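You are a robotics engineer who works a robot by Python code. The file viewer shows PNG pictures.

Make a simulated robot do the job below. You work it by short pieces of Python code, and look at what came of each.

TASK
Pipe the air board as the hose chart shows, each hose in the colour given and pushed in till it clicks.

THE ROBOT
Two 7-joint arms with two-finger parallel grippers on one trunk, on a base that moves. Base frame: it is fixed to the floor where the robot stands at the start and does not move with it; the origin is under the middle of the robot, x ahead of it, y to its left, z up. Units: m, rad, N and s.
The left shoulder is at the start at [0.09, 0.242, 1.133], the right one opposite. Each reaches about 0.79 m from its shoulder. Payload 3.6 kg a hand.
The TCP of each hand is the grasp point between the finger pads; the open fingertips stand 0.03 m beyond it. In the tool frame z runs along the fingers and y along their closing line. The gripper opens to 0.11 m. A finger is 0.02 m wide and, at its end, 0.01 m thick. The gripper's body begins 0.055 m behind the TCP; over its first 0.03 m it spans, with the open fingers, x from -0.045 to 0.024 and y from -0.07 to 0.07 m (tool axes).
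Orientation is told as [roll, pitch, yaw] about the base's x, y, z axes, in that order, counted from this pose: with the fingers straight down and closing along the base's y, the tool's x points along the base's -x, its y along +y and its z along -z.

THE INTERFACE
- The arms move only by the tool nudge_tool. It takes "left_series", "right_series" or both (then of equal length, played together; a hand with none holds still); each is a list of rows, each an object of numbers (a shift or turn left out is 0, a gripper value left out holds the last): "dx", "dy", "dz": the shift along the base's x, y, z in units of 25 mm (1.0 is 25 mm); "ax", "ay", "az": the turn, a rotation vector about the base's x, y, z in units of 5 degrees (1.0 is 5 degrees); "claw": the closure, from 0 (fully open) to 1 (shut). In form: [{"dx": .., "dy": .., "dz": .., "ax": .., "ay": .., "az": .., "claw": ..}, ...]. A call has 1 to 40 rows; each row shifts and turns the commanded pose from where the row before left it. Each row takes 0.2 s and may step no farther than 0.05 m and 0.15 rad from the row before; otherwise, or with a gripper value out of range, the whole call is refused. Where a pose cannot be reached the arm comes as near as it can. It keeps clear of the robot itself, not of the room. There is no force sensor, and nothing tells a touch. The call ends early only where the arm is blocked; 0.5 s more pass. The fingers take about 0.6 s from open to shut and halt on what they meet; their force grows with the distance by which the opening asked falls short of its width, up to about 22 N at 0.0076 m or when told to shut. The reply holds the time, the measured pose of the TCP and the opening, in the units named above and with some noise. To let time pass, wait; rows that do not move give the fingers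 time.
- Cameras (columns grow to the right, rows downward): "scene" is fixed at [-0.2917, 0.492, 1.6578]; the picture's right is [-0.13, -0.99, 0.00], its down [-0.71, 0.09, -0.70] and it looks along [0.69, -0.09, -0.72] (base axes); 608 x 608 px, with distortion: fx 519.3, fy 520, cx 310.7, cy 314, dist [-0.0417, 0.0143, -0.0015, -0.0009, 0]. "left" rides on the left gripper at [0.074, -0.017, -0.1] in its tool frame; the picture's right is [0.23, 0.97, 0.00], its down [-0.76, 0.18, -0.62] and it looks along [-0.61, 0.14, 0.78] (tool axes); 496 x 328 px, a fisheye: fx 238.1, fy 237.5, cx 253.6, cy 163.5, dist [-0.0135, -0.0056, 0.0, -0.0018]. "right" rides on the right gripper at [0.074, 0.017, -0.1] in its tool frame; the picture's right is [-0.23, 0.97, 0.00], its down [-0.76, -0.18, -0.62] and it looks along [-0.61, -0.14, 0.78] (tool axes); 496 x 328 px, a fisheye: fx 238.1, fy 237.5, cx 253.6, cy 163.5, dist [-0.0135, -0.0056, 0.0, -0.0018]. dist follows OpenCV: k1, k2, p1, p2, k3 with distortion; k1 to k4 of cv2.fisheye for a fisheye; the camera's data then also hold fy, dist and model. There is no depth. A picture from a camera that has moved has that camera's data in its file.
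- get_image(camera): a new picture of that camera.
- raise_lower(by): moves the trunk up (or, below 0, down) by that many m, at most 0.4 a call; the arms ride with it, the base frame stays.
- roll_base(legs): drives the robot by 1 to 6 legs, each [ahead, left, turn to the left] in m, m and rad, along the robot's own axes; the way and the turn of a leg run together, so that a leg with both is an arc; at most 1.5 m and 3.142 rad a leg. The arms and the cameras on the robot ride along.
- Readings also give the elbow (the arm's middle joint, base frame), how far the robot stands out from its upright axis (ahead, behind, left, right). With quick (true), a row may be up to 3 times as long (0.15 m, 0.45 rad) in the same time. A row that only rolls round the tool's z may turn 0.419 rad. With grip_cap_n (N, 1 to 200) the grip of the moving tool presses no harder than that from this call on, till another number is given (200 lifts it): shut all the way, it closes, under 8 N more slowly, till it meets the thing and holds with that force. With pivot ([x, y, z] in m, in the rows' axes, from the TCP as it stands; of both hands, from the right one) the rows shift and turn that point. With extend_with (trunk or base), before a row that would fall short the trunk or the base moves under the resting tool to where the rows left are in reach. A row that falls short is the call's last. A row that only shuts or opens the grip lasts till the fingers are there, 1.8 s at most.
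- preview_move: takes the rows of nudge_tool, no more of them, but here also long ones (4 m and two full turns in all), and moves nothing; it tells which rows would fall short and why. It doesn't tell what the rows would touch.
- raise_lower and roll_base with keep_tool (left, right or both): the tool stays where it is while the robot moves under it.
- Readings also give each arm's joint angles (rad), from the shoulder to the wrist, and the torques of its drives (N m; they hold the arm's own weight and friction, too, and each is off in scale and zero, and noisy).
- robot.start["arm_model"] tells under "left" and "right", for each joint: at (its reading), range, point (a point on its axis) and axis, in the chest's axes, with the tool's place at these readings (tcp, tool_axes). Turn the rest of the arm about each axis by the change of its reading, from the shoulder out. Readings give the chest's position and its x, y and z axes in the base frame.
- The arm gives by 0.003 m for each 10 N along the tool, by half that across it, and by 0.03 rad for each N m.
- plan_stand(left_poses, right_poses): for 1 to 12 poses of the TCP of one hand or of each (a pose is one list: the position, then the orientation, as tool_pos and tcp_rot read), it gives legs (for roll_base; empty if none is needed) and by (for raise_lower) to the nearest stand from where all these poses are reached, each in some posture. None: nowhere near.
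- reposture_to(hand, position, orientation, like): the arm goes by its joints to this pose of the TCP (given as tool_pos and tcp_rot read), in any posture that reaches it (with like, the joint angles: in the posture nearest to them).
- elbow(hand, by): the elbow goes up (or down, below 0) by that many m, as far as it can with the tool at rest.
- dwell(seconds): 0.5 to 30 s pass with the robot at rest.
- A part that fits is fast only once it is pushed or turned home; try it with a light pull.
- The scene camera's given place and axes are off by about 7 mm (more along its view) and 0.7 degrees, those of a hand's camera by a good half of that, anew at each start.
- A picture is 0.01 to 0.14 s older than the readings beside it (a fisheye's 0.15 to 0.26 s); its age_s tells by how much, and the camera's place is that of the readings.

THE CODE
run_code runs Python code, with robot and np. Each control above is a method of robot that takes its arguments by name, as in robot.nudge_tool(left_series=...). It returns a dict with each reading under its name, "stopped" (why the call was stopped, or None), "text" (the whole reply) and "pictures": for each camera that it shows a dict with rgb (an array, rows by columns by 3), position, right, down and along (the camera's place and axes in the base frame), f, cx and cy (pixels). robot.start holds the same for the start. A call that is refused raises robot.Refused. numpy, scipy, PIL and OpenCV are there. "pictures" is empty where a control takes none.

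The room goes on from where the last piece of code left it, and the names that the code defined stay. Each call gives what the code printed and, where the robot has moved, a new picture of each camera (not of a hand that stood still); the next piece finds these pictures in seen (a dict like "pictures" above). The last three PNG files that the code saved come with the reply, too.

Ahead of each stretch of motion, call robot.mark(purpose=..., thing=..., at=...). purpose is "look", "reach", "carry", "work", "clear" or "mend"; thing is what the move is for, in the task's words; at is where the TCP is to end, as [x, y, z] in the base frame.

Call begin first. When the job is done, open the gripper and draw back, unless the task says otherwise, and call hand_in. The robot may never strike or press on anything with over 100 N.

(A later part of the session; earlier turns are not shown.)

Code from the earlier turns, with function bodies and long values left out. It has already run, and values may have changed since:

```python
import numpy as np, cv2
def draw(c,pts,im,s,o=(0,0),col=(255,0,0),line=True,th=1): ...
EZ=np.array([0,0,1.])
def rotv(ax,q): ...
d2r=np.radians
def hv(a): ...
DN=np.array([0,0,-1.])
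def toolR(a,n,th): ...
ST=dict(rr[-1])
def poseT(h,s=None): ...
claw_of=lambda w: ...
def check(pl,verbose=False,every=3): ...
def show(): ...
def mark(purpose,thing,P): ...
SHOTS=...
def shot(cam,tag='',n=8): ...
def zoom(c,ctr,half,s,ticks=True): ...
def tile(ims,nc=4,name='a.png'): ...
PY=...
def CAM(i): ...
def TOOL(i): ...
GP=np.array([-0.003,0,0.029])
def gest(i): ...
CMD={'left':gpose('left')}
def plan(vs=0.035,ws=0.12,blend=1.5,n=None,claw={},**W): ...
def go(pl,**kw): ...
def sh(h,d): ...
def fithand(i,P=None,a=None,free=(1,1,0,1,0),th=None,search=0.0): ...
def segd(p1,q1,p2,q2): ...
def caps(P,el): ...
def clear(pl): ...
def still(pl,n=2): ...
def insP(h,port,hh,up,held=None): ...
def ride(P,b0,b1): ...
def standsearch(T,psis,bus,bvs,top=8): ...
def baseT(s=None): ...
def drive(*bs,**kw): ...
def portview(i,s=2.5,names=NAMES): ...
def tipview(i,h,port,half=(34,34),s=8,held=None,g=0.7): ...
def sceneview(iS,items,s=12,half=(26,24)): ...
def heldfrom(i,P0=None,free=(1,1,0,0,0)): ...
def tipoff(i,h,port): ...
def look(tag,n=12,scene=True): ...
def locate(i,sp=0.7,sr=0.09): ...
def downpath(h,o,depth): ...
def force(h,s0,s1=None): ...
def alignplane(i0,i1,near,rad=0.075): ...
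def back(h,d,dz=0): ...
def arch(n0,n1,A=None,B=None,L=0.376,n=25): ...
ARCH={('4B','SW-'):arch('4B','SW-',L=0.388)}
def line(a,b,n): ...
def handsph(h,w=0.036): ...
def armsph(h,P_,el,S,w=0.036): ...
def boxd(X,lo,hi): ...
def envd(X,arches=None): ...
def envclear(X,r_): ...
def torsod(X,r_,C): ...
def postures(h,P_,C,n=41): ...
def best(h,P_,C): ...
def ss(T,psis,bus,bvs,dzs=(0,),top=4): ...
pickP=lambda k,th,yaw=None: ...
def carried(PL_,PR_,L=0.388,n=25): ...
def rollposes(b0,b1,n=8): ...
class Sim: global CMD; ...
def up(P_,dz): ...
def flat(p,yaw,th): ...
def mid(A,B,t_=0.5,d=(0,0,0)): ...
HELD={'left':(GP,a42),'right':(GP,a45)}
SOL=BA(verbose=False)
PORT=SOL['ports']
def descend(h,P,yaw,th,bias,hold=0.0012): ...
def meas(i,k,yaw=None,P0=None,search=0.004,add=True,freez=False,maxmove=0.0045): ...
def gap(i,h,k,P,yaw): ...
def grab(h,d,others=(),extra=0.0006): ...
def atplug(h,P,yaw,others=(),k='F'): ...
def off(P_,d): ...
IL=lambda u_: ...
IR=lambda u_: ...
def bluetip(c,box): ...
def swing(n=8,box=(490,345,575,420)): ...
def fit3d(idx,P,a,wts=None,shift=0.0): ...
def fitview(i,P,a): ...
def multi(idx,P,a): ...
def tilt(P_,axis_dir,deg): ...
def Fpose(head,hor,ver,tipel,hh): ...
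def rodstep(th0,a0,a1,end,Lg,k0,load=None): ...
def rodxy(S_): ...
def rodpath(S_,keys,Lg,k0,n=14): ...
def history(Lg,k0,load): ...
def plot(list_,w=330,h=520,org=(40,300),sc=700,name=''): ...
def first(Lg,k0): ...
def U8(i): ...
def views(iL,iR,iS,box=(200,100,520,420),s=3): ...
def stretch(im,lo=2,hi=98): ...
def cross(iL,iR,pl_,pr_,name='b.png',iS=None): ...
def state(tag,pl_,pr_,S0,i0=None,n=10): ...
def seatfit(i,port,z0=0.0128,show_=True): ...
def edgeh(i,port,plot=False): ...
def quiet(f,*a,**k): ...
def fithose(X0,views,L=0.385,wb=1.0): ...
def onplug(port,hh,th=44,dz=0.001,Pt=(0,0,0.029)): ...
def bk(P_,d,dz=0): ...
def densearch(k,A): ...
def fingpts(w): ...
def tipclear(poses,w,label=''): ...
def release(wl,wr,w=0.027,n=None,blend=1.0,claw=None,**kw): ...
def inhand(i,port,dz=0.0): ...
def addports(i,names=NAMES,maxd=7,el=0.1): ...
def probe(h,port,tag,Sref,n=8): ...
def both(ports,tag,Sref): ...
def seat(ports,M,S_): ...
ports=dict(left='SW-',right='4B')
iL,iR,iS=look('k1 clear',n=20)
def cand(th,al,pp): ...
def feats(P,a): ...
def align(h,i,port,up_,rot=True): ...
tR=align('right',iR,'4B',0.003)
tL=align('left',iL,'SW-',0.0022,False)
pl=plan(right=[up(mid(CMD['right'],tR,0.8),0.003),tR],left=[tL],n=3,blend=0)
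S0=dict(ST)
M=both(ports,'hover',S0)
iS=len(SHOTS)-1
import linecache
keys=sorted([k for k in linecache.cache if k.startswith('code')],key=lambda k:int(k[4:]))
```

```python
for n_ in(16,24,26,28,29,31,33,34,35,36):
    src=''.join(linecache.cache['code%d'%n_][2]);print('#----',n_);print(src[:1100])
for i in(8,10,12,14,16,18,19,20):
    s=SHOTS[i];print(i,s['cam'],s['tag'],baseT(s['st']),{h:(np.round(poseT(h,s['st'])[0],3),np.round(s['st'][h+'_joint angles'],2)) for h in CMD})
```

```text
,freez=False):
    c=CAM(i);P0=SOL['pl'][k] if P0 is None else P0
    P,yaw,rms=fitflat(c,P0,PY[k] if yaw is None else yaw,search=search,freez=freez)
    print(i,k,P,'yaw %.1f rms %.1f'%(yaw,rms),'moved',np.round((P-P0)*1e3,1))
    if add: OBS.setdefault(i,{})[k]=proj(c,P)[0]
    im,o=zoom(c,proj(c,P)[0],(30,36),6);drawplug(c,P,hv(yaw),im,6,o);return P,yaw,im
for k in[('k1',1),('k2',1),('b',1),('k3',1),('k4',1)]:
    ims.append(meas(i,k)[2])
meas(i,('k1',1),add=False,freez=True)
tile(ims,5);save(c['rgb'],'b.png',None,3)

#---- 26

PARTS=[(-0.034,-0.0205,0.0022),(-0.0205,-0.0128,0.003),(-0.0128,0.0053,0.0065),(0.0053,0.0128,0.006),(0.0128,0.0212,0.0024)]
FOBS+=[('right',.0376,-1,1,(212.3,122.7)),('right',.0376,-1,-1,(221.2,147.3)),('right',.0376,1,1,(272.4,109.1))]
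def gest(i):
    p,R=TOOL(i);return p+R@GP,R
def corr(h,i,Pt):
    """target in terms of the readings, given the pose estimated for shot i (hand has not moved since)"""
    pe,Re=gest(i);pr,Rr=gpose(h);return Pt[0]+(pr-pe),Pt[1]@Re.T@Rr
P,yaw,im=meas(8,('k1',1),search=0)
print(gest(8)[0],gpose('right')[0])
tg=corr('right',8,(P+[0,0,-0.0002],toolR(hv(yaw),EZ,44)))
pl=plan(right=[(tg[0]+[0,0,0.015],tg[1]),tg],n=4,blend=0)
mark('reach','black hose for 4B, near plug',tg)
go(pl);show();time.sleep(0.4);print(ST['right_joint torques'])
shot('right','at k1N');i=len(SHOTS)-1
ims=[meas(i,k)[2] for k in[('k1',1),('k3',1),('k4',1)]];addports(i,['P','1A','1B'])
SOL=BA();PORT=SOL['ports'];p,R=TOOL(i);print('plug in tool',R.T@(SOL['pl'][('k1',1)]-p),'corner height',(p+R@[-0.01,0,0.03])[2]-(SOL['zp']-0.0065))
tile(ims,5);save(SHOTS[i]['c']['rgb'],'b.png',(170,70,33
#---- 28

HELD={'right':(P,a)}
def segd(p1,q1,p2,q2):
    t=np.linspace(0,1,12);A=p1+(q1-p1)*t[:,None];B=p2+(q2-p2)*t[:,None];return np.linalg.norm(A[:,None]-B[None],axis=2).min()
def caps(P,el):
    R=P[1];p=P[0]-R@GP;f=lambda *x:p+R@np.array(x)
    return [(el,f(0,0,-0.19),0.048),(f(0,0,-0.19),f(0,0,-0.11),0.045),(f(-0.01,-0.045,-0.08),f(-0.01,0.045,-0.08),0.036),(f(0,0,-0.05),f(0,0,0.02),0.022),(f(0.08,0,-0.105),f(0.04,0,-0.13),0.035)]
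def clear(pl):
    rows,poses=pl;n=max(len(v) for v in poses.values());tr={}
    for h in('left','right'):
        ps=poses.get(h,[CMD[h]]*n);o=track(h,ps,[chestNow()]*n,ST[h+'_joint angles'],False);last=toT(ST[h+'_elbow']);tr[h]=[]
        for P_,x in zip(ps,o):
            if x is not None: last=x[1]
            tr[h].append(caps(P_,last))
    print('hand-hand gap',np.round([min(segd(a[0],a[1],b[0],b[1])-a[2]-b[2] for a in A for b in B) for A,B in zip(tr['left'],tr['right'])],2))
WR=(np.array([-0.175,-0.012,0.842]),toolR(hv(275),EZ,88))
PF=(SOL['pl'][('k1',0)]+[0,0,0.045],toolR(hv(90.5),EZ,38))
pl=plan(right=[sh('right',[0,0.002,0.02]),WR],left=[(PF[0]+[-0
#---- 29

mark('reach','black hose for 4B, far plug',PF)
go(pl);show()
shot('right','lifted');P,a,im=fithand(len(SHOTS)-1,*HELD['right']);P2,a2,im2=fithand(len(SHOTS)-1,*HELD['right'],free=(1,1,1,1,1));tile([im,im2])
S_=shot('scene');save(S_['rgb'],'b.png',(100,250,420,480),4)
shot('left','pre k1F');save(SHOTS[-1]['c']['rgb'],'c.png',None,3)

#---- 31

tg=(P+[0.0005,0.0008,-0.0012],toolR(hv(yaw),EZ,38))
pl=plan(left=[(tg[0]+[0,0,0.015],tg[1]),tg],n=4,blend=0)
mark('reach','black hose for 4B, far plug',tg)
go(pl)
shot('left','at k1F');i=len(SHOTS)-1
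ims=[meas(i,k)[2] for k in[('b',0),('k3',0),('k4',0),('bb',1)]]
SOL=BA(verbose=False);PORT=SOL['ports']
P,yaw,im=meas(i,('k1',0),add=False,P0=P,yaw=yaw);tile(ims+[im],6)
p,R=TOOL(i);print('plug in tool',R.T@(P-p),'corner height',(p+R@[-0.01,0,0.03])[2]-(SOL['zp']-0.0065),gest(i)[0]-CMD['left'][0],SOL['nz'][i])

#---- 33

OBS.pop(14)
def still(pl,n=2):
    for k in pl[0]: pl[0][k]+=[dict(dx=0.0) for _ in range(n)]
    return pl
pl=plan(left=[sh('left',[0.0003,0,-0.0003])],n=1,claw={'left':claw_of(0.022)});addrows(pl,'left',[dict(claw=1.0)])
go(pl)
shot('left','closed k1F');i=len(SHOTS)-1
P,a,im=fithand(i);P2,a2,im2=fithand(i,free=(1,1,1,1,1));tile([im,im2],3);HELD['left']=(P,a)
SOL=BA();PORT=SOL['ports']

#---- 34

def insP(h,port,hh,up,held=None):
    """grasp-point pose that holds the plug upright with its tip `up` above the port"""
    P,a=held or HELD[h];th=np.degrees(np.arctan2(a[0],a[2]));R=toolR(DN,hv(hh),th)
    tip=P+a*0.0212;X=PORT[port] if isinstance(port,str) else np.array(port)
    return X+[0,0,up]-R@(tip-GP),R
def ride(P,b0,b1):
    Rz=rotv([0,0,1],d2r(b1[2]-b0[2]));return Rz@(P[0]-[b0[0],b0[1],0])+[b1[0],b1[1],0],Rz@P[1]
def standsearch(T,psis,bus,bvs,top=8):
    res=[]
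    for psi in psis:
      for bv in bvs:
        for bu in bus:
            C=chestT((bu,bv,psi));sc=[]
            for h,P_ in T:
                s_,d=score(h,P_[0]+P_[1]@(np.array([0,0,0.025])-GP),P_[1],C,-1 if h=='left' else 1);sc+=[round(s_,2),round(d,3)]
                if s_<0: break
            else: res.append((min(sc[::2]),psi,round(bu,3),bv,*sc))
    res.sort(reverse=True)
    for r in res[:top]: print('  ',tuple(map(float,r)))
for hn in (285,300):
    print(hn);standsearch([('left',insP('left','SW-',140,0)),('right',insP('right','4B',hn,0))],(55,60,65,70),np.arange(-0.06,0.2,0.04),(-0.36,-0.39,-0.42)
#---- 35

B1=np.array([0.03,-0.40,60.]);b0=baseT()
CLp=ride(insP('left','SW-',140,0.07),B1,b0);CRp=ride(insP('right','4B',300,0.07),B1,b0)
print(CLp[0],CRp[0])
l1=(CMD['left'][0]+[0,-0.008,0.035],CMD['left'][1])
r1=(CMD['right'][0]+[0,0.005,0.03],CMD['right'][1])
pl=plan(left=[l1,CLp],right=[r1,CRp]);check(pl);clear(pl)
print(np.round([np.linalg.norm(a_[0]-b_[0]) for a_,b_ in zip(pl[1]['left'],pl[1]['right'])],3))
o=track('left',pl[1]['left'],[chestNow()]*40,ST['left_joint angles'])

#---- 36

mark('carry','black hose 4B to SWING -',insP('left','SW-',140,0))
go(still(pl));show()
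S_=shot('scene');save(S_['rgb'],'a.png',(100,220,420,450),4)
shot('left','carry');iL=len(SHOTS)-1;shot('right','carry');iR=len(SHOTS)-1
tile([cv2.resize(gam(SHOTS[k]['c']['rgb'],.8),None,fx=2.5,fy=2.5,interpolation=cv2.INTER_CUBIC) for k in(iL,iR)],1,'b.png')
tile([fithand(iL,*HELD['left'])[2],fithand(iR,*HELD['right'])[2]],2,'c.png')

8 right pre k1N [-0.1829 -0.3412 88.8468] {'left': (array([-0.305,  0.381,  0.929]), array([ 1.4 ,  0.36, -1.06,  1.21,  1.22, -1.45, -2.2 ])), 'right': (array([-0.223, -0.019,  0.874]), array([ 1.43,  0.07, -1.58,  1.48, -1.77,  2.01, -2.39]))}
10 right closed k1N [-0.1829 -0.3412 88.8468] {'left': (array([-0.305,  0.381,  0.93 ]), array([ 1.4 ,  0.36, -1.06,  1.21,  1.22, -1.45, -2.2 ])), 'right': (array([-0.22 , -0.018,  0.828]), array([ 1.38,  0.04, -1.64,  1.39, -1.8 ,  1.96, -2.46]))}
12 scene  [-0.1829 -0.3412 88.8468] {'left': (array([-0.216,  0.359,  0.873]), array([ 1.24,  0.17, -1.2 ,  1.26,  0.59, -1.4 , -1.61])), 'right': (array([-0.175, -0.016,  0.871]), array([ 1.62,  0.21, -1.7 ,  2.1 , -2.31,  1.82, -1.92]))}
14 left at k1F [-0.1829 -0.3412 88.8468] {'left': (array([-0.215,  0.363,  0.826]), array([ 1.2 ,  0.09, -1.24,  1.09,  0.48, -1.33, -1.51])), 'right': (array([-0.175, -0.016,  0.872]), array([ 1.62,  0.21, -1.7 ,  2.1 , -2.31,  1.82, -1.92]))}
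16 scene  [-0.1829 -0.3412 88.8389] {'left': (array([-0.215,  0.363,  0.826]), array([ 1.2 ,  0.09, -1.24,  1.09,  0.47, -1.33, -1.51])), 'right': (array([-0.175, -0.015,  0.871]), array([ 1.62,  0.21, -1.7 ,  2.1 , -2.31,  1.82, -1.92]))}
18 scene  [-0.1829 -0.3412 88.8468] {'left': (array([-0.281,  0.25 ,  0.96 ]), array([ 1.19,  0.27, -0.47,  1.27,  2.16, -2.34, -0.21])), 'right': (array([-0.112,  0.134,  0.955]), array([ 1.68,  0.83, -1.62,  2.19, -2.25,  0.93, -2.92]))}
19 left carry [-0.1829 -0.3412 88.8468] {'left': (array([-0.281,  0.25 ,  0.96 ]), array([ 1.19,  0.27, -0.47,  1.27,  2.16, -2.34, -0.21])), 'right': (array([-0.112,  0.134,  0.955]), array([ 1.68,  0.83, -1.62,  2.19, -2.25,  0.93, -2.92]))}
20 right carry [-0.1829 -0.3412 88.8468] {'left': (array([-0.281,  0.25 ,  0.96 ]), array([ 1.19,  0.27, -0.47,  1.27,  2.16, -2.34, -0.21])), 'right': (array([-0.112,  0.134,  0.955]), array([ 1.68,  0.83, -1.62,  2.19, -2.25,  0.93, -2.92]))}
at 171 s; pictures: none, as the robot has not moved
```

```python
HT=(np.array([-0.003,0,0.029]),np.array([np.sin(d2r(42)),0,np.cos(d2r(42))]))
def iP(h,port,hh,up_=0,th=None):
    th=th or (41 if h=='left' else 44);return insP(h,port,hh,up_,(GP.copy(),np.array([np.sin(d2r(th)),0,np.cos(d2r(th))])))
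for hf,hn in((110,285),(120,285),(120,295)):
    print(hf,hn);ss([('left',iP('left','LOAD-',hf)),('right',iP('right','3B',hn))],(35,40,45,50,55),np.arange(-0.06,0.2,0.03),(-0.34,-0.37,-0.40,-0.43),top=4)
print({k:(np.round(v,4).tolist(),round(PY[k],1)) for k,v in SOL['pl'].items() if k in PY})
```

```text
110 285
  0.69 (-0.06, -0.34, 35.0, 0.0) mg 0.30 d 0.57 el [0.02 0.18 1.06] arm 0.034 arch3A hand 0.003 arch3A tor 0.33 | mg 0.29 d 0.37 el [ 0.44 -0.37  1.08] arm 0.085 arch4B hand 0.028 arch3A tor 0.13
  0.69 (-0.03, -0.37, 35.0, 0.0) mg 0.32 d 0.57 el [0.03 0.15 1.05] arm 0.034 arch3A hand 0.003 arch3A tor 0.34 | mg 0.28 d 0.40 el [ 0.45 -0.35  1.12] arm 0.085 arch4B hand 0.028 arch3A tor 0.12
  0.69 (0.0, -0.4, 35.0, 0.0) mg 0.36 d 0.57 el [0.19 0.04 1.13] arm 0.034 arch3A hand 0.003 arch3A tor 0.31 | mg 0.30 d 0.42 el [ 0.45 -0.34  1.12] arm 0.085 arch4B hand 0.028 arch3A tor 0.12
  0.65 (0.03, -0.43, 35.0, 0.0) mg 0.26 d 0.58 el [0.19 0.04 1.14] arm 0.034 arch3A hand 0.003 arch3A tor 0.33 | mg 0.29 d 0.45 el [ 0.45 -0.35  1.08] arm 0.085 arch4B hand 0.028 arch3A tor 0.11
120 285
  0.45 (-0.06, -0.34, 35.0, 0.0) mg 0.26 d 0.54 el [-0.01  0.2   1.08] arm 0.023 arch3A hand -0.002 arch3A tor 0.33 | mg 0.29 d 0.37 el [ 0.44 -0.37  1.08] arm 0.085 arch4B hand 0.028 arch3A tor 0.13
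  0.45 (-0.03, -0.34, 35.0, 0.0) mg 0.21 d 0.52 el [-0.01  0.21  1.09] arm 0.023 arch3A hand -0.002 arch3A tor 0.33 | mg 0.20 d 0.37 el [ 0.46 -0.34  1.11] arm 0.085 arch4B hand 0.028 arch3A tor 0.11
  0.45 (-0.06, -0.37, 35.0, 0.0) mg 0.18 d 0.57 el [0.   0.16 1.08] arm 0.023 arch3A hand -0.002 arch3A tor 0.34 | mg 0.38 d 0.40 el [ 0.43 -0.36  1.12] arm 0.085 arch4B hand 0.028 arch3A tor 0.15
  0.45 (-0.03, -0.37, 35.0, 0.0) mg 0.21 d 0.55 el [-0.    0.17  1.08] arm 0.023 arch3A hand -0.002 arch3A tor 0.34 | mg 0.28 d 0.40 el [ 0.45 -0.35  1.12] arm 0.085 arch4B hand 0.028 arch3A tor 0.12
120 295
  0.45 (-0.06, -0.34, 35.0, 0.0) mg 0.26 d 0.54 el [-0.01  0.2   1.08] arm 0.023 arch3A hand -0.002 arch3A tor 0.33 | mg 0.42 d 0.39 el [ 0.43 -0.35  1.15] arm 0.072 arch4B hand 0.027 arch4B tor 0.16
  0.45 (-0.03, -0.34, 35.0, 0.0) mg 0.21 d 0.52 el [-0.01  0.21  1.09] arm 0.023 arch3A hand -0.002 arch3A tor 0.33 | mg 0.43 d 0.38 el [ 0.45 -0.33  1.15] arm 0.072 arch4B hand 0.027 arch4B tor 0.13
  0.45 (0.0, -0.34, 35.0, 0.0) mg 0.24 d 0.50 el [-0.01  0.22  1.1 ] arm 0.023 arch3A hand -0.002 arch3A tor 0.33 | mg 0.36 d 0.37 el [ 0.48 -0.33  1.11] arm 0.072 arch4B hand 0.027 arch4B tor 0.11
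  0.45 (0.03, -0.34, 35.0, 0.0) mg 0.21 d 0.48 el [-0.01  0.22  1.11] arm 0.023 arch3A hand -0.002 arch3A tor 0.33 | mg 0.27 d 0.37 el [ 0.5  -0.31  1.11] arm 0.072 arch4B hand 0.027 arch4B tor 0.08
{('b', 0): ([-0.3142, 0.4193, 0.8067], 90), ('b', 1): ([-0.33, 0.0017, 0.8067], 270), ('bb', 0): ([-0.4484, 0.4769, 0.8067], 180), ('bb', 1): ([-0.0304, 0.4752, 0.8067], 0), ('k1', 0): ([-0.2157, 0.3812, 0.8067], 90), ('k1', 1): ([-0.2204, -0.0365, 0.8067], 270), ('k2', 0): ([-0.2739, 0.3475, 0.8067], 90), ('k2', 1): ([-0.2644, -0.0704, 0.8067], 270), ('k3', 0): ([-0.3551, 0.3432, 0.8067], 90), ('k3', 1): ([-0.3566, -0.0744, 0.8067], 270), ('k4', 0): ([-0.43, 0.4146, 0.8067], 92), ('k4', 1): ([-0.399, -0.0017, 0.8067], 275), ('r1', 0): ([0.4379, 0.4049, 0.8067], 85), ('r1', 1): ([0.4171, -0.0124, 0.8067], np.float64(266.5)), ('r2', 0): ([0.5388, 0.4027, 0.8067], 80), ('r2', 1): ([0.474, -0.0108, 0.8067], 261), ('y', 0): ([0.162, -0.0961, 0.8067], 185), ('y', 1): ([0.58, -0.066, 0.8067], 5)}
at 171 s; pictures: none, as the robot has not moved
```

```python
for hf,hn in((100,290),):
    print(hf,hn);ss([('left',iP('left','LOAD-',hf)),('right',iP('right','3B',hn))],(30,35,40,45,50),np.arange(-0.03,0.2,0.03),(-0.34,-0.37,-0.40),top=5)
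b0=baseT();Sk2=np.array([-0.235,-0.345,89.])
PN=up(pickP(('k2',1),45),0.035);PF=up(pickP(('k2',0),41),0.04)
TR=ride(off(PN,[0,-0.01,0.05]),Sk2,b0);print(TR[0])
TLs=flat([-0.46,0.17,1.0],100,45);TL=ride(TLs,Sk2,b0);print(TL[0])
wl=[back('left',0.05),off(mid(back('left',0.05),TL,0.3),[-0.06,0.06,0.02]),TL];wr=[back('right',0.05),off(mid(back('right',0.05),TR,0.4),[0,-0.02,0.04]),TR]
s=Sim();s.arms(left=wl,right=wr);s.roll(Sk2);s.arms(left=[up(PF,0.05)],right=[PN])
pl=plan(left=wl,right=wr)
for h in CMD: tipclear(pl[1][h],0.03,h)
```

```text
100 290
  0.84 (-0.03, -0.34, 30.0, 0.0) mg 0.36 d 0.55 el [0.04 0.18 1.02] arm 0.042 arch3A hand 0.011 arch3A tor 0.34 | mg 0.42 d 0.39 el [ 0.44 -0.36  1.12] arm 0.078 arch4B hand 0.031 manif tor 0.12
  0.81 (0.0, -0.34, 30.0, 0.0) mg 0.36 d 0.53 el [0.04 0.19 1.01] arm 0.042 arch3A hand 0.011 arch3A tor 0.33 | mg 0.32 d 0.39 el [ 0.46 -0.34  1.12] arm 0.078 arch4B hand 0.031 manif tor 0.09
  0.78 (0.03, -0.37, 30.0, 0.0) mg 0.32 d 0.53 el [0.26 0.04 1.15] arm 0.039 arch4B hand 0.011 arch3A tor 0.30 | mg 0.31 d 0.41 el [ 0.47 -0.33  1.12] arm 0.078 arch4B hand 0.031 manif tor 0.08
  0.78 (-0.03, -0.34, 35.0, 0.0) mg 0.34 d 0.57 el [0.05 0.17 1.04] arm 0.039 arch3A hand 0.011 arch3A tor 0.33 | mg 0.32 d 0.37 el [ 0.46 -0.36  1.08] arm 0.078 arch4B hand 0.031 manif tor 0.12
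  0.73 (-0.03, -0.37, 30.0, 0.0) mg 0.37 d 0.57 el [0.19 0.05 1.13] arm 0.037 arch4B hand 0.011 arch3A tor 0.31 | mg 0.41 d 0.42 el [ 0.43 -0.36  1.12] arm 0.078 arch4B hand 0.031 manif tor 0.13
[ 0.1268 -0.2102  0.8917]
[0.1749 0.1039 1.    ]
    left rows 19 bad [] mg 0.13 d 0.563 |J6| 2.08 q [ 1.19  0.8  -0.81  2.39  1.66 -2.53 -0.91] el [-0.13  0.12  1.02]
    right rows 19 bad [] mg 0.25 d 0.443 |J6| 0.61 q [ 1.97  0.02 -2.05  1.71 -0.98  1.45 -2.34] el [ 0.4  -0.31  1.18]
arms | lhand 13 arch3A@11, larm 43 arch3A@0, rhand 17 arch4B@0
roll | 
    left rows 10 bad [] mg 0.16 d 0.489 |J6| 1.63 q [ 1.26  0.21 -1.11  1.44  0.76 -1.63 -1.6 ] el [-0.51  0.03  0.99]
    right rows 10 bad [] mg 0.42 d 0.458 |J6| 1.45 q [ 1.81  0.01 -2.05  1.61 -1.13  1.47 -2.35] el [-0.01  0.05  1.13]
arms | L-R -7 @6
left fingers: 4B 2@0, 3A -4@12, cyl 13@0
right fingers: 4B 8@0, manif 20@0
at 171 s; pictures: none, as the robot has not moved
```

```python
Rt=ride(flat([0,0,0],96,52),Sk2,b0)[1];TL=(np.array([0.095,0.125,0.985]),Rt);print(ride(TL,b0,Sk2)[0])
wl=[back('left',0.05),(np.array([0.16,0.205,0.915]),mid(CMD['left'],TL,0.22)[1]),TL];wr=[back('right',0.05),off(mid(back('right',0.05),TR,0.4),[0,-0.02,0.04]),TR]
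WLk=flat([-0.375,0.35,0.905],91,44)
s=Sim();s.arms(left=wl,right=wr);s.roll(Sk2);s.arms(left=[WLk],right=[PN])
WR=flat([-0.215,-0.045,0.842],275,88)
s.arms(right=[pickP(('k2',1),45)]);s.arms(right=[up(pickP(('k2',1),45),0.02),WR],left=[off(PF,[-0.08,0,0.02]),PF])
pl=plan(left=wl,right=wr)
for h in CMD: tipclear(pl[1][h],0.03,h)
```

```text
[-0.5302  0.1263  0.985 ]
    left rows 19 bad [] mg 0.04 d 0.563 |J6| 2.07 q [ 1.04  1.19 -0.64  2.48  1.66 -2.07 -1.3 ] el [-0.25  0.11  1.06]
    right rows 19 bad [] mg 0.25 d 0.443 |J6| 0.61 q [ 1.97  0.02 -2.05  1.71 -0.98  1.45 -2.34] el [ 0.4  -0.31  1.18]
arms | lhand 18 arch4B@0, larm 42 arch3A@0, rhand 17 arch4B@0
roll | 
    left rows 10 bad [] mg 0.07 d 0.465 |J6| 1.62 q [ 1.24  0.45 -1.02  1.58  0.92 -1.62 -1.72] el [-0.58  0.01  1.  ]
    right rows 10 bad [] mg 0.42 d 0.458 |J6| 1.45 q [ 1.81  0.01 -2.05  1.61 -1.13  1.47 -2.35] el [-0.01  0.05  1.13]
arms | L-R 58 @8
    right rows 2 bad [] mg 0.37 d 0.469 |J6| 1.41 q [ 1.77 -0.03 -2.13  1.55 -1.09  1.41 -2.4 ] el [-0.02  0.05  1.12]
arms | 
    right rows 9 bad [] mg 0.30 d 0.463 |J6| 1.04 q [ 2.16  0.05 -2.13  2.21 -1.79  1.05 -1.51] el [0.   0.03 1.24]
    left rows 9 bad [] mg 0.58 d 0.501 |J6| 1.51 q [ 1.14  0.18 -1.07  1.38  0.6  -1.52 -1.67] el [-0.5   0.01  0.96]
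arms | rtor 19 @8, L-R 53 @1
left fingers: 4B 2@0, 3A 20@0, cyl 13@0
right fingers: 4B 8@0, manif 20@0
at 171 s; pictures: none, as the robot has not moved
```

```python
for pos,yw,th in(([0.10,0.20,0.975],105,55),([0.11,0.19,0.975],110,65),([0.09,0.17,0.96],105,60)):
    Rt=ride(flat([0,0,0],yw,th),Sk2,b0)[1];TL=(np.array(pos),Rt)
    wl=[back('left',0.05),(np.array([0.17,0.21,0.915]),mid(CMD['left'],TL,0.25)[1]),TL]
    s=Sim();s.arms(left=wl,right=wr);s.roll(Sk2);s.arms(left=[WLk],right=[PN]);tipclear(plan(left=wl)[1]['left'],0.03)
```

```text
left rows 18 bad [] mg 0.31 d 0.564 |J6| 2.08 q [ 0.94  1.04 -0.47  2.2   1.64 -2.21 -1.38] el [-0.22  0.11  1.02]
    right rows 18 bad [] mg 0.25 d 0.443 |J6| 0.61 q [ 1.97  0.02 -2.05  1.71 -0.98  1.45 -2.34] el [ 0.4  -0.31  1.18]
arms | lhand 18 arch4B@0, larm 42 arch3A@0, rhand 17 arch4B@0
roll | 
    left rows 10 bad [] mg 0.33 d 0.465 |J6| 1.68 q [ 1.13  0.38 -0.85  1.58  0.85 -1.68 -1.81] el [-0.57 -0.    0.97]
    right rows 10 bad [] mg 0.42 d 0.458 |J6| 1.45 q [ 1.81  0.01 -2.05  1.61 -1.13  1.47 -2.35] el [-0.01  0.05  1.13]
arms | L-R 59 @9
 fingers: 4B 2@0, 3A 20@0, cyl 13@0
    left rows 18 bad [] mg 0.38 d 0.564 |J6| 2.07 q [ 1.15  0.97 -0.64  2.07  1.94 -2.44 -1.12] el [-0.19  0.12  1.04]
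    right rows 18 bad [] mg 0.25 d 0.443 |J6| 0.61 q [ 1.97  0.02 -2.05  1.71 -0.98  1.45 -2.34] el [ 0.4  -0.31  1.18]
arms | lhand 17 arch4B@0, larm 42 arch3A@0, rhand 17 arch4B@0
roll | 
    left rows 10 bad [] mg 0.43 d 0.465 |J6| 1.68 q [ 1.13  0.38 -0.85  1.58  0.85 -1.68 -1.81] el [-0.57 -0.    0.97]
    right rows 10 bad [] mg 0.42 d 0.458 |J6| 1.45 q [ 1.81  0.01 -2.05  1.61 -1.13  1.47 -2.35] el [-0.01  0.05  1.13]
arms | L-R 59 @9
 fingers: 4B 2@0, 3A 19@0, cyl 13@0
    left rows 18 bad [] mg 0.26 d 0.564 |J6| 2.07 q [ 0.94  1.06 -0.51  2.26  1.77 -2.28 -1.25] el [-0.23  0.11  1.03]
    right rows 18 bad [] mg 0.25 d 0.443 |J6| 0.61 q [ 1.97  0.02 -2.05  1.71 -0.98  1.45 -2.34] el [ 0.4  -0.31  1.18]
arms | lhand 18 arch4B@0, larm 42 arch3A@0, rhand 17 arch4B@0
roll | 
    left rows 10 bad [] mg 0.27 d 0.465 |J6| 1.68 q [ 1.13  0.38 -0.85  1.58  0.85 -1.68 -1.81] el [-0.57 -0.    0.97]
    right rows 10 bad [] mg 0.42 d 0.458 |J6| 1.45 q [ 1.81  0.01 -2.05  1.61 -1.13  1.47 -2.35] el [-0.01  0.05  1.13]
arms | L-R 59 @9
 fingers: 4B 2@0, 3A 19@0, cyl 13@0
at 171 s; pictures: none, as the robot has not moved
```

```python
Rt=ride(flat([0,0,0],110,65),Sk2,b0)[1];TL=(np.array([0.11,0.19,0.975]),Rt)
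wl=[back('left',0.05),(np.array([0.17,0.21,0.915]),mid(CMD['left'],TL,0.25)[1]),TL]
pl=plan(left=wl,right=wr);check(pl)
cl=[claw_of(0.027)]*7+[claw_of(0.036)]
pl=release(wl,wr,blend=1.5,claw=dict(left=cl,right=cl))
mark('clear','black hose 4B to SWING -',TL);go(pl);show()
s=Sim();s.roll(Sk2)
```

```text
left rows 18 bad [] min margin 0.38 max d 0.564 end q [ 1.15  0.97 -0.64  2.07  1.94 -2.44 -1.12] elbow [-0.19  0.12  1.04]
right rows 18 bad [] min margin 0.25 max d 0.443 end q [ 1.97  0.02 -2.05  1.71 -0.98  1.45 -2.34] elbow [ 0.4  -0.31  1.18]
preview: every row is in reach
left err mm [-4.5 -0.8  4.3] deg [ 0.32 -0.34  0.03] w 0.0358 tq [11.87, 4.06, 6.3, 1.1, -0.16, -0.18, 0.05]
right err mm [ 0.8 -4.6 -0.5] deg [ 0.3  -0.85  0.5 ] w 0.0357 tq [14.72, 0.18, 6.77, 0.62, 0.7, 0.25, -0.02]
left G [0.1055 0.1892 0.9793] z [ 0.195  0.383 -0.903] x [0.404 0.807 0.43 ] w 0.0358 q [ 1.15  0.99 -0.63  2.08  1.96 -2.45 -1.11] el [-0.19  0.12  1.04]
right G [ 0.1276 -0.2148  0.8912] z [-0.5   -0.486 -0.717] x [-0.521 -0.493  0.697] w 0.0357 q [ 1.82  0.09 -1.88  1.73 -1.23  1.58 -2.23] el [ 0.41 -0.32  1.14]
base [-0.0457 -0.413  42.3019] chest [ 0.005 -0.366  1.136] t 175.3
roll |
at 175 s; pictures: scene, right, left
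```

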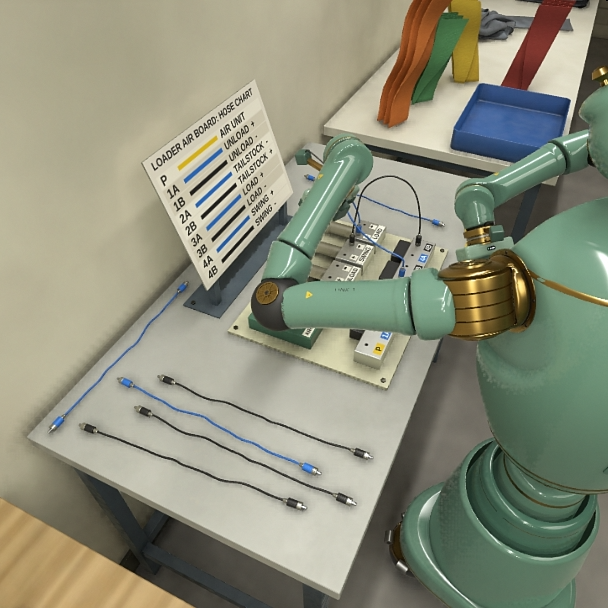

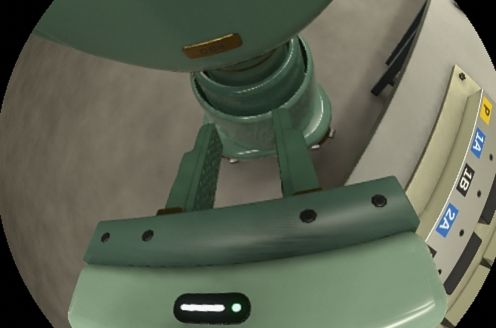

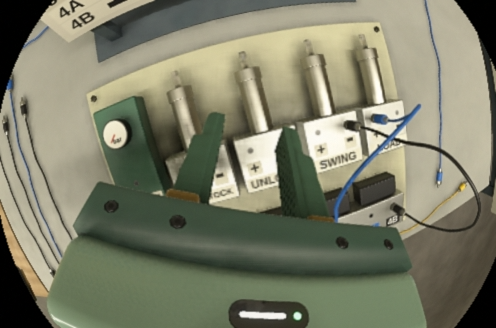

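```python
shot('left','arches2',10);iA=len(SHOTS)-1;addports(iA);locate(iA);shot('scene','arches2',10);iB=len(SHOTS)-1
def showarches(i,ctr,hf,s_):
    im,o=zoom(CAM(i),ctr,hf,s_)
    for k,A in ARCH.items(): draw(CAM(i),A,im,s_,o,(255,0,0))
    return im
tile([showarches(iA,(400,160),(90,80),5),showarches(iB,(385,225),(60,57),7)],2,'a.png')
mark('reach','black hose for 3B, near plug',PN)
drive(Sk2)
```

```text
shot 145 left arches2
shot 145 ports ['4A', 'UNL+', 'SW+', 'LOAD-'] median off [-0.23 -0.14]
  located 145 [ 0.48  0.04  0.38 -0.01 -0.    0.04] rms px 0.04
shot 146 scene arches2
[[-0.01660650784706868, 0.20616281913825965, 0.81503544484151]]
left G [-0.5893  0.1753  0.9787] z [-0.152  0.4   -0.904] x [-0.328  0.842  0.428] w 0.0358 q [ 1.15  0.99 -0.63  2.08  1.96 -2.45 -1.11] el [-0.74 -0.09  1.04]
right G [-0.2764 -0.0809  0.8911] z [ 0.025 -0.698 -0.716] x [ 0.017 -0.716  0.698] w 0.0357 q [ 1.82  0.09 -1.88  1.73 -1.23  1.58 -2.23] el [-0.    0.06  1.14]
base [-0.2429 -0.3471 90.0993] chest [-0.246 -0.272  1.134] t 178.1
at 178 s; pictures: scene, right, left, a.png
```

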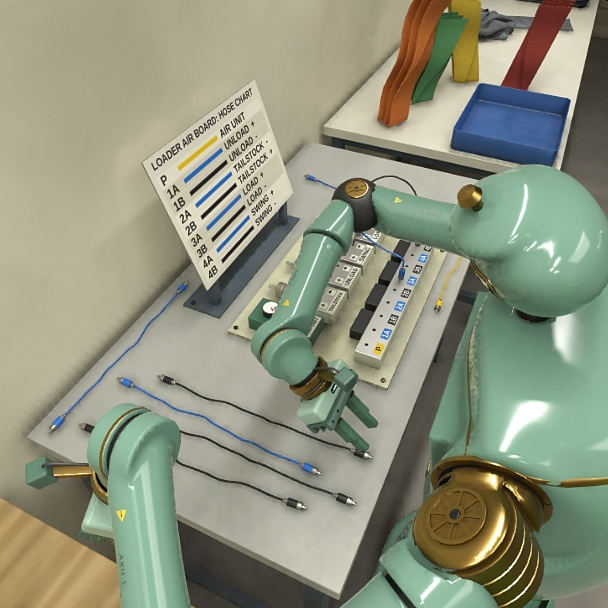

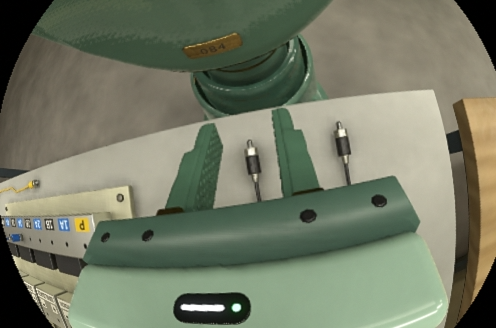

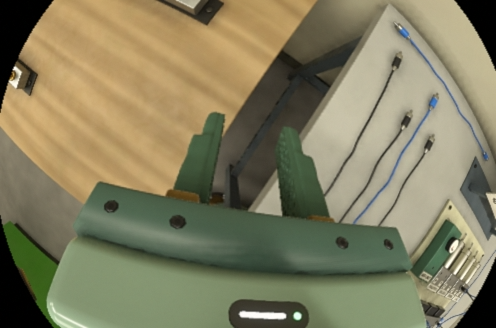

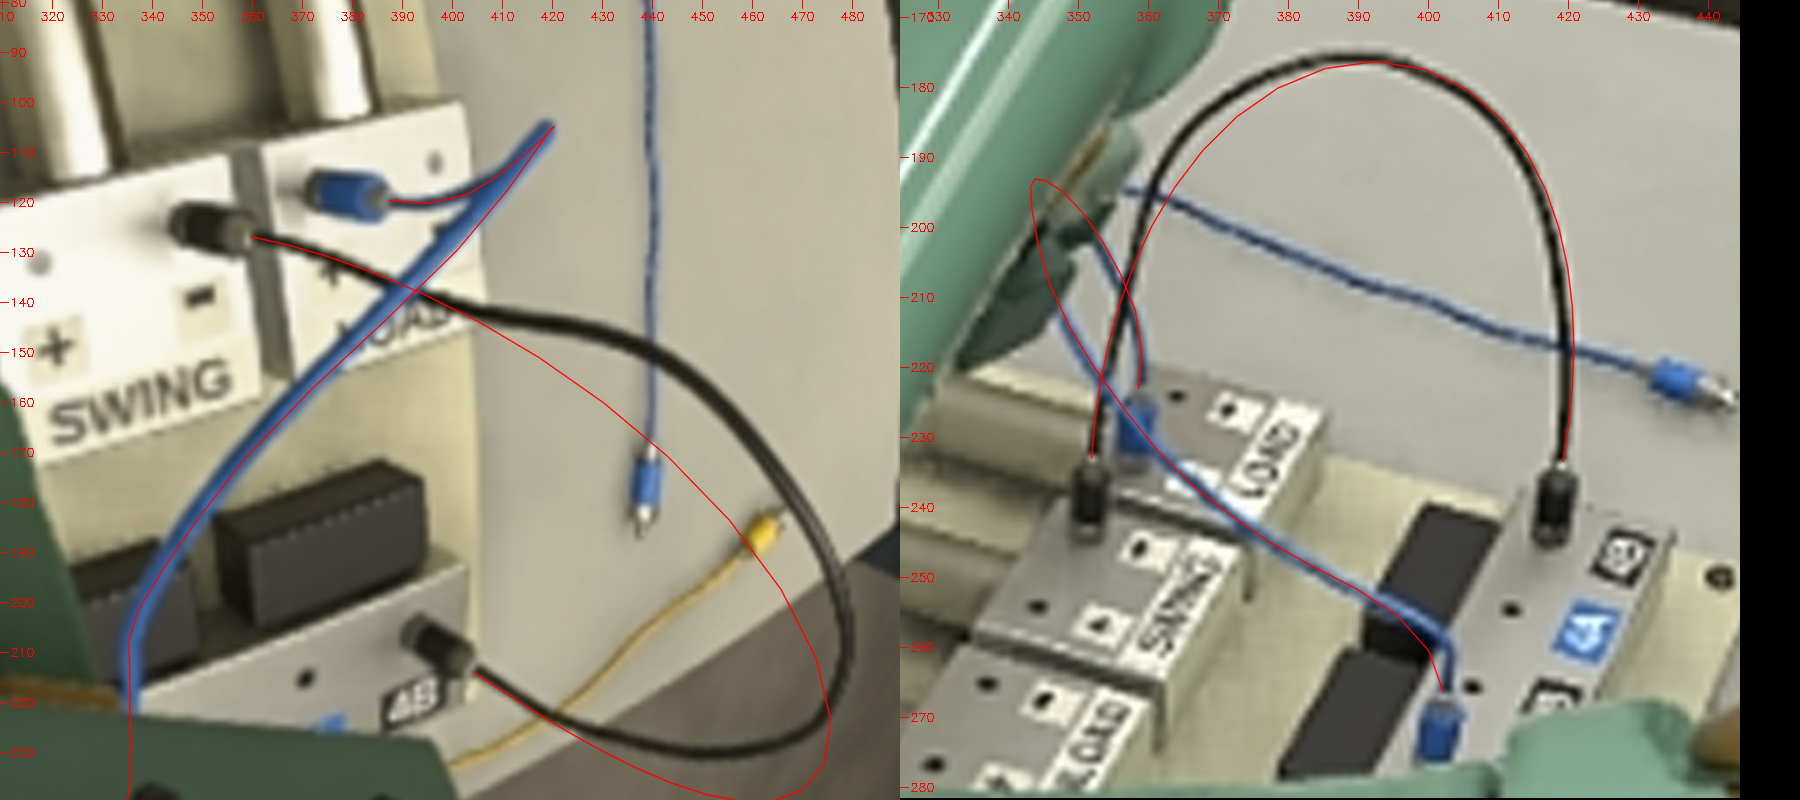

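```python
bp=[(352.3,230),(355,218),(358,205),(361,194),(366,186),(374,180),(384,176.3),(393,176),(402,179),(410,185),(416,194),(418.7,205),(419.7,218),(419.3,230)]
ap=[(363,127.5),(380,132.5),(402,141),(420,144),(440,150),(455,162),(467,178),(476,195),(479,210),(474,223),(461,229),(445,230),(428,226),(408,216)]
ARCH[('4B','SW-')]=fithose(arch('4B','SW-',L=0.385),[(CAM(iB),bp,1.0,(0.98,0.02)),(CAM(iA),ap,0.5,(0.98,0.02))]);print(ARCH[('4B','SW-')][::3].round(3))
def survey(h,key,others,tag):
    shot(h,tag);i=len(SHOTS)-1;addports(i);out=[meas(i,k) for k in [key]+list(others)];locate(i)
    P,yaw,im=meas(i,key,add=False,search=0.002,yaw=out[0][1]);bias=gest(i)[0]-CMD[h][0];print('est-cmd',np.round(bias*1e3,1));tile([im]+[o[2] for o in out[1:]],5);return P,yaw,bias
P,yaw,bias=survey('right',('k2',1),[('k3',1)],'pre k2N')
```

```text
cost 3.6
[[0.311 0.003 0.878]
 [0.31  0.008 0.925]
 [0.312 0.021 0.971]
 [0.306 0.047 1.01 ]
 [0.289 0.086 1.029]
 [0.272 0.126 1.012]
 [0.256 0.144 0.972]
 [0.247 0.148 0.925]
 [0.244 0.153 0.878]]
shot 147 right pre k2N
shot 147 ports ['P', '1A', '1B', '2A', '2B', 'UNL+'] median off [-0.23 -0.05]
147 ('k2', 1) [-0.2647 -0.0711  0.8067] yaw 271.3 rms 11.2 moved [-0.3 -0.7  0. ] 
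147 ('k3', 1) [-0.3571 -0.0753  0.8067] yaw 269.3 rms 12.8 moved [-0.5 -0.9  0. ] 
  located 147 [-0.3   0.86  0.54  0.02  0.04  0.09] rms px 0.09
147 ('k2', 1) [-0.2644 -0.0703  0.8067] yaw 271.2 rms 11.2 moved [-0.   0.1  0. ] 
est-cmd [ 3.9 -0.7 -1.6]
at 178 s; pictures: a.png
```

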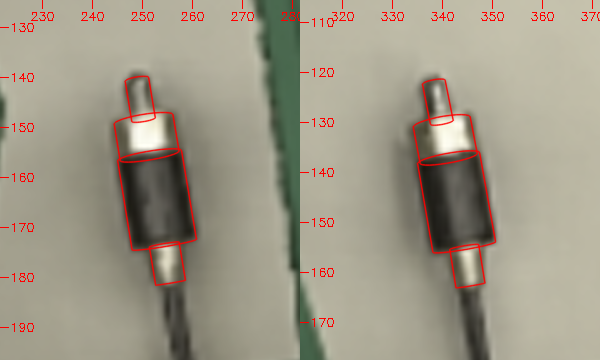

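```python
def downto(P,yaw,th,bias,hold=0.0012): return (P*[1,1,0]+[0,0,SOL['zp']+hold]-np.array(bias),toolR(hv(yaw),EZ,th))
tg=downto(P,yaw,45,bias);WLk=flat([-0.375,0.35,0.905],91,44)
s=Sim();s.arms(left=[WLk],right=[up(tg,0.03),tg]);pl=plan(left=[WLk],right=[up(tg,0.03),tg],blend=0.6);check(pl)
mark('reach','black hose for 3B, near plug',tg);go(still(pl))
d=atplug('right',P,yaw,[('k3',1)])
```

```text
left rows 10 bad [] mg 0.42 d 0.468 |J6| 1.70 q [ 1.14  0.33 -0.85  1.56  0.83 -1.7  -1.81] el [-0.57  0.    0.97]
    right rows 10 bad [] mg 0.48 d 0.460 |J6| 1.59 q [ 1.57  0.1  -1.88  1.6  -1.47  1.64 -2.31] el [0.   0.05 1.06]
arms | 
left rows 10 bad [] min margin 0.42 max d 0.468 end q [ 1.14  0.33 -0.85  1.56  0.83 -1.7  -1.81] elbow [-0.57  0.    0.97]
right rows 10 bad [] min margin 0.48 max d 0.460 end q [ 1.57  0.1  -1.88  1.6  -1.47  1.64 -2.31] elbow [0.   0.05 1.06]
preview: every row is in reach
left err mm [-0.4 -2.9  5.3] deg [ 0.53 -0.11 -0.28] w 0.0358 tq [15.99, 0.22, 5.88, 4.15, -0.38, 0.13, 0.02]
right err mm [ 5.  -1.9 -0.2] deg [ 0.72 -0.31  0.51] w 0.0357 tq [15.51, -1.79, 6.51, 1.26, 0.65, 0.24, 0.04]
shot 148 right at F
shot 148 ports ['P', '1A'] median off [-0.15 -0.14]
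148 ('k3', 1) [-0.3571 -0.0749  0.8067] yaw 269.4 rms 16.9 moved [-0.4 -0.5  0. ] 
148 tmp [-0.2646 -0.0708  0.8067] yaw 271.2 rms 13.7 moved [-0.2 -0.5  0. ] 
  located 148 [-0.1   0.39  0.36 -0.02 -0.01  0.04] rms px 0.06
148 F [-0.2644 -0.0704  0.8067] yaw 271.1 rms 13.7 moved [ 0. -0.  0.] 
plug - grasp point mm [-0.5  0.9 -1.9] corner height mm 2.80 yaw diff -0.8 est-cmd [ 4.4 -1.6 -0.8]
at 181 s; pictures: scene, right, left, a.png
```

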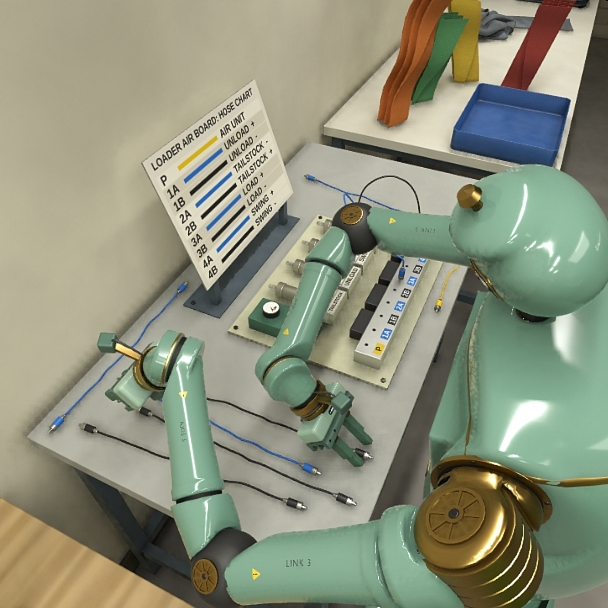

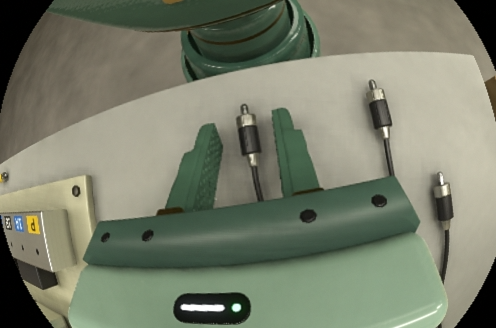

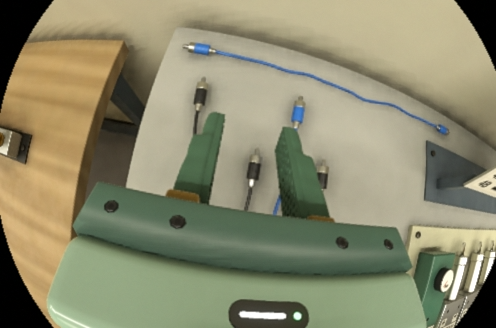

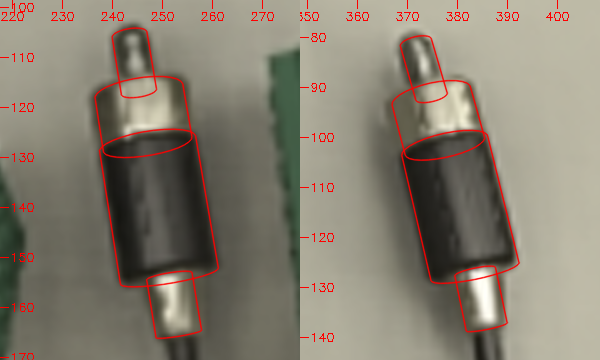

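```python
grab('right',d,[('k3',1),('k4',1)],extra=0.0012)
WR=flat([-0.215,-0.04,0.842],275,88)
s=Sim();s.arms(right=[up(CMD['right'],0.02),WR],left=[off(PF,[-0.05,0,0.015]),PF])
```

```text
right err mm [ 3.7 -1.6 -1.3] deg [ 0.72 -0.27  0.24] w 0.0127 tq [14.72, -1.55, 6.31, 1.21, 0.73, 0.25, 0.05]
shot 149 right closed
shot 149 ports ['P', '1A'] median off [ 0.14 -0.17]
149 ('k3', 1) [-0.3559 -0.0742  0.8067] yaw 269.6 rms 17.1 moved [0.7 0.2 0. ] 
149 ('k4', 1) [-0.3979 -0.0017  0.8067] yaw 273.1 rms 16.3 moved [ 1. -0.  0.] 
  located 149 [ 0.41 -0.17 -0.56 -0.01  0.01 -0.02] rms px 0.06
shot 149 in hand P [-2.11 -0.2  27.96] theta 45.6 side 0.0 rms 16.4
   corner height mm -0.48 tip y -0.20
    right rows 9 bad [] mg 0.27 d 0.458 |J6| 1.28 q [ 1.98  0.19 -2.01  2.24 -1.99  1.33 -1.59] el [0.03 0.05 1.18]
    left rows 9 bad [] mg 0.49 d 0.507 |J6| 1.52 q [ 1.09  0.09 -0.98  1.34  0.53 -1.52 -1.74] el [-0.49 -0.    0.95]
arms | rtor 22 @8, L-R 48 @2
at 182 s; pictures: scene, right, a.png
```

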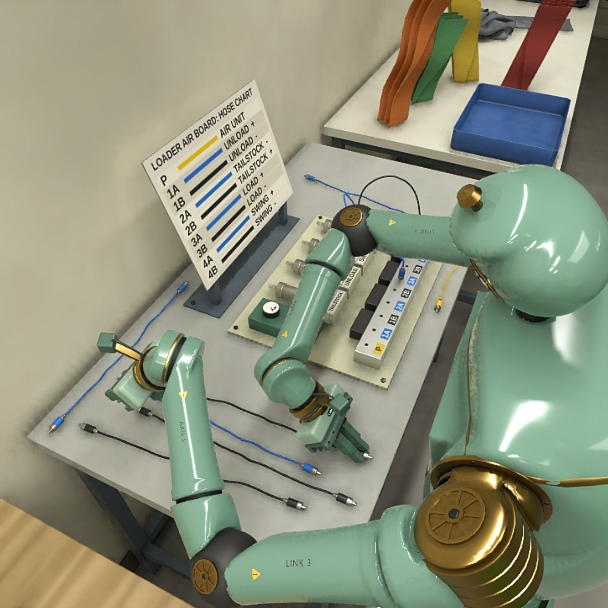

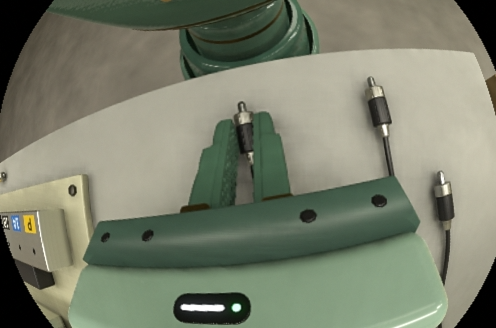

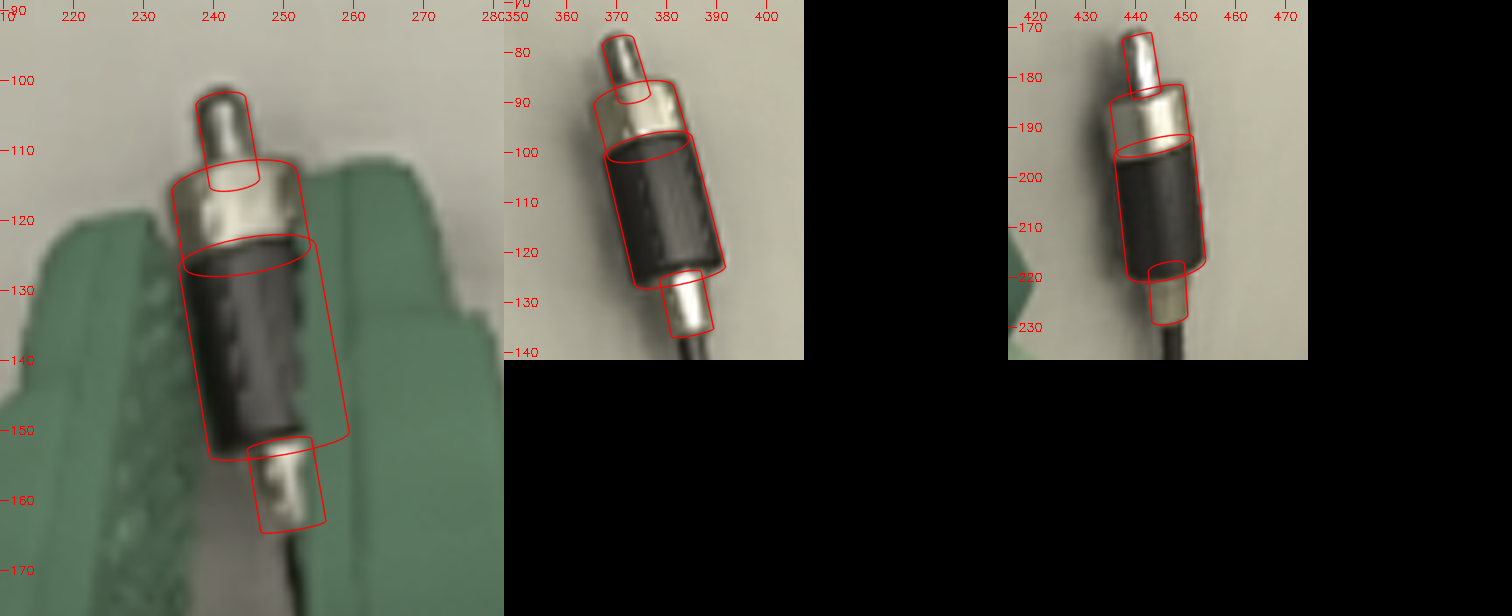

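```python
pl=plan(right=[up(CMD['right'],0.02),WR],left=[off(PF,[-0.05,0,0.015]),PF]);check(pl)
mark('reach','black hose for LOAD -, far plug',PF);go(still(pl))
def surveyF(h,P0,yaw0,others,tag,search=0.008):
    shot(h,tag);i=len(SHOTS)-1;addports(i);out=[meas(i,k) for k in others];locate(i)
    P,yaw,im=meas(i,'F',add=False,P0=P0,search=search,yaw=yaw0);bias=gest(i)[0]-CMD[h][0];print('est-cmd',np.round(bias*1e3,1));tile([im]+[o[2] for o in out],5);return P,yaw,bias
P,yaw,bias=surveyF('left',SOL['pl'][('k2',0)],90,[('b',0),('k3',0),('k4',0),('bb',1)],'pre k2F')
```

```text
right rows 9 bad [] min margin 0.27 max d 0.458 end q [ 1.98  0.19 -2.01  2.24 -1.99  1.33 -1.59] elbow [0.03 0.05 1.18]
left rows 9 bad [] min margin 0.49 max d 0.507 end q [ 1.09  0.09 -0.98  1.34  0.53 -1.52 -1.74] elbow [-0.49 -0.    0.95]
preview: right hand would fall short: row 8, 9 (row 8: the arm would meet the robot's body; short by 0.005 m and 0.07 rad; the last pose is in reach with the trunk moved by 0.05 m; with extend_with the robot looks for a place from which the rows are in reach)
right err mm [-4.8 -6.9 -3.7] deg [-6.32 -0.86 -0.55] w 0.0126 tq [13.04, 0.17, 6.08, 0.01, 0.22, -0.02, -0.04]
left err mm [-7.7 -4.1  6.4] deg [ 0.45  0.11 -0.11] w 0.0358 tq [15.98, -1.91, 5.28, 5.02, -0.48, 0.14, 0.01]
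shot 150 left pre k2F
shot 150 ports [] median off [0. 0.]
150 ('b', 0) [-0.314   0.4189  0.8067] yaw 88.7 rms 11.0 moved [ 0.2 -0.4  0. ] 
150 ('k3', 0) [-0.3546  0.3427  0.8067] yaw 89.7 rms 10.0 moved [ 0.5 -0.5  0. ] 
150 ('k4', 0) [-0.4295  0.4135  0.8067] yaw 95.0 rms 9.6 moved [ 0.5 -1.   0. ] 
150 ('bb', 1) [-0.0302  0.4751  0.8067] yaw 1.1 rms 7.5 moved [ 0.2 -0.1  0. ] 
  located 150 [-0.14 -0.38 -0.14  0.01 -0.03  0.07] rms px 0.11
150 F [-0.2752  0.3524  0.8067] yaw 94.1 rms 8.7 moved [-1.3  5.   0. ] 
est-cmd [-8.8 -4.4  7.3]
at 185 s; pictures: scene, right, left, a.png
```

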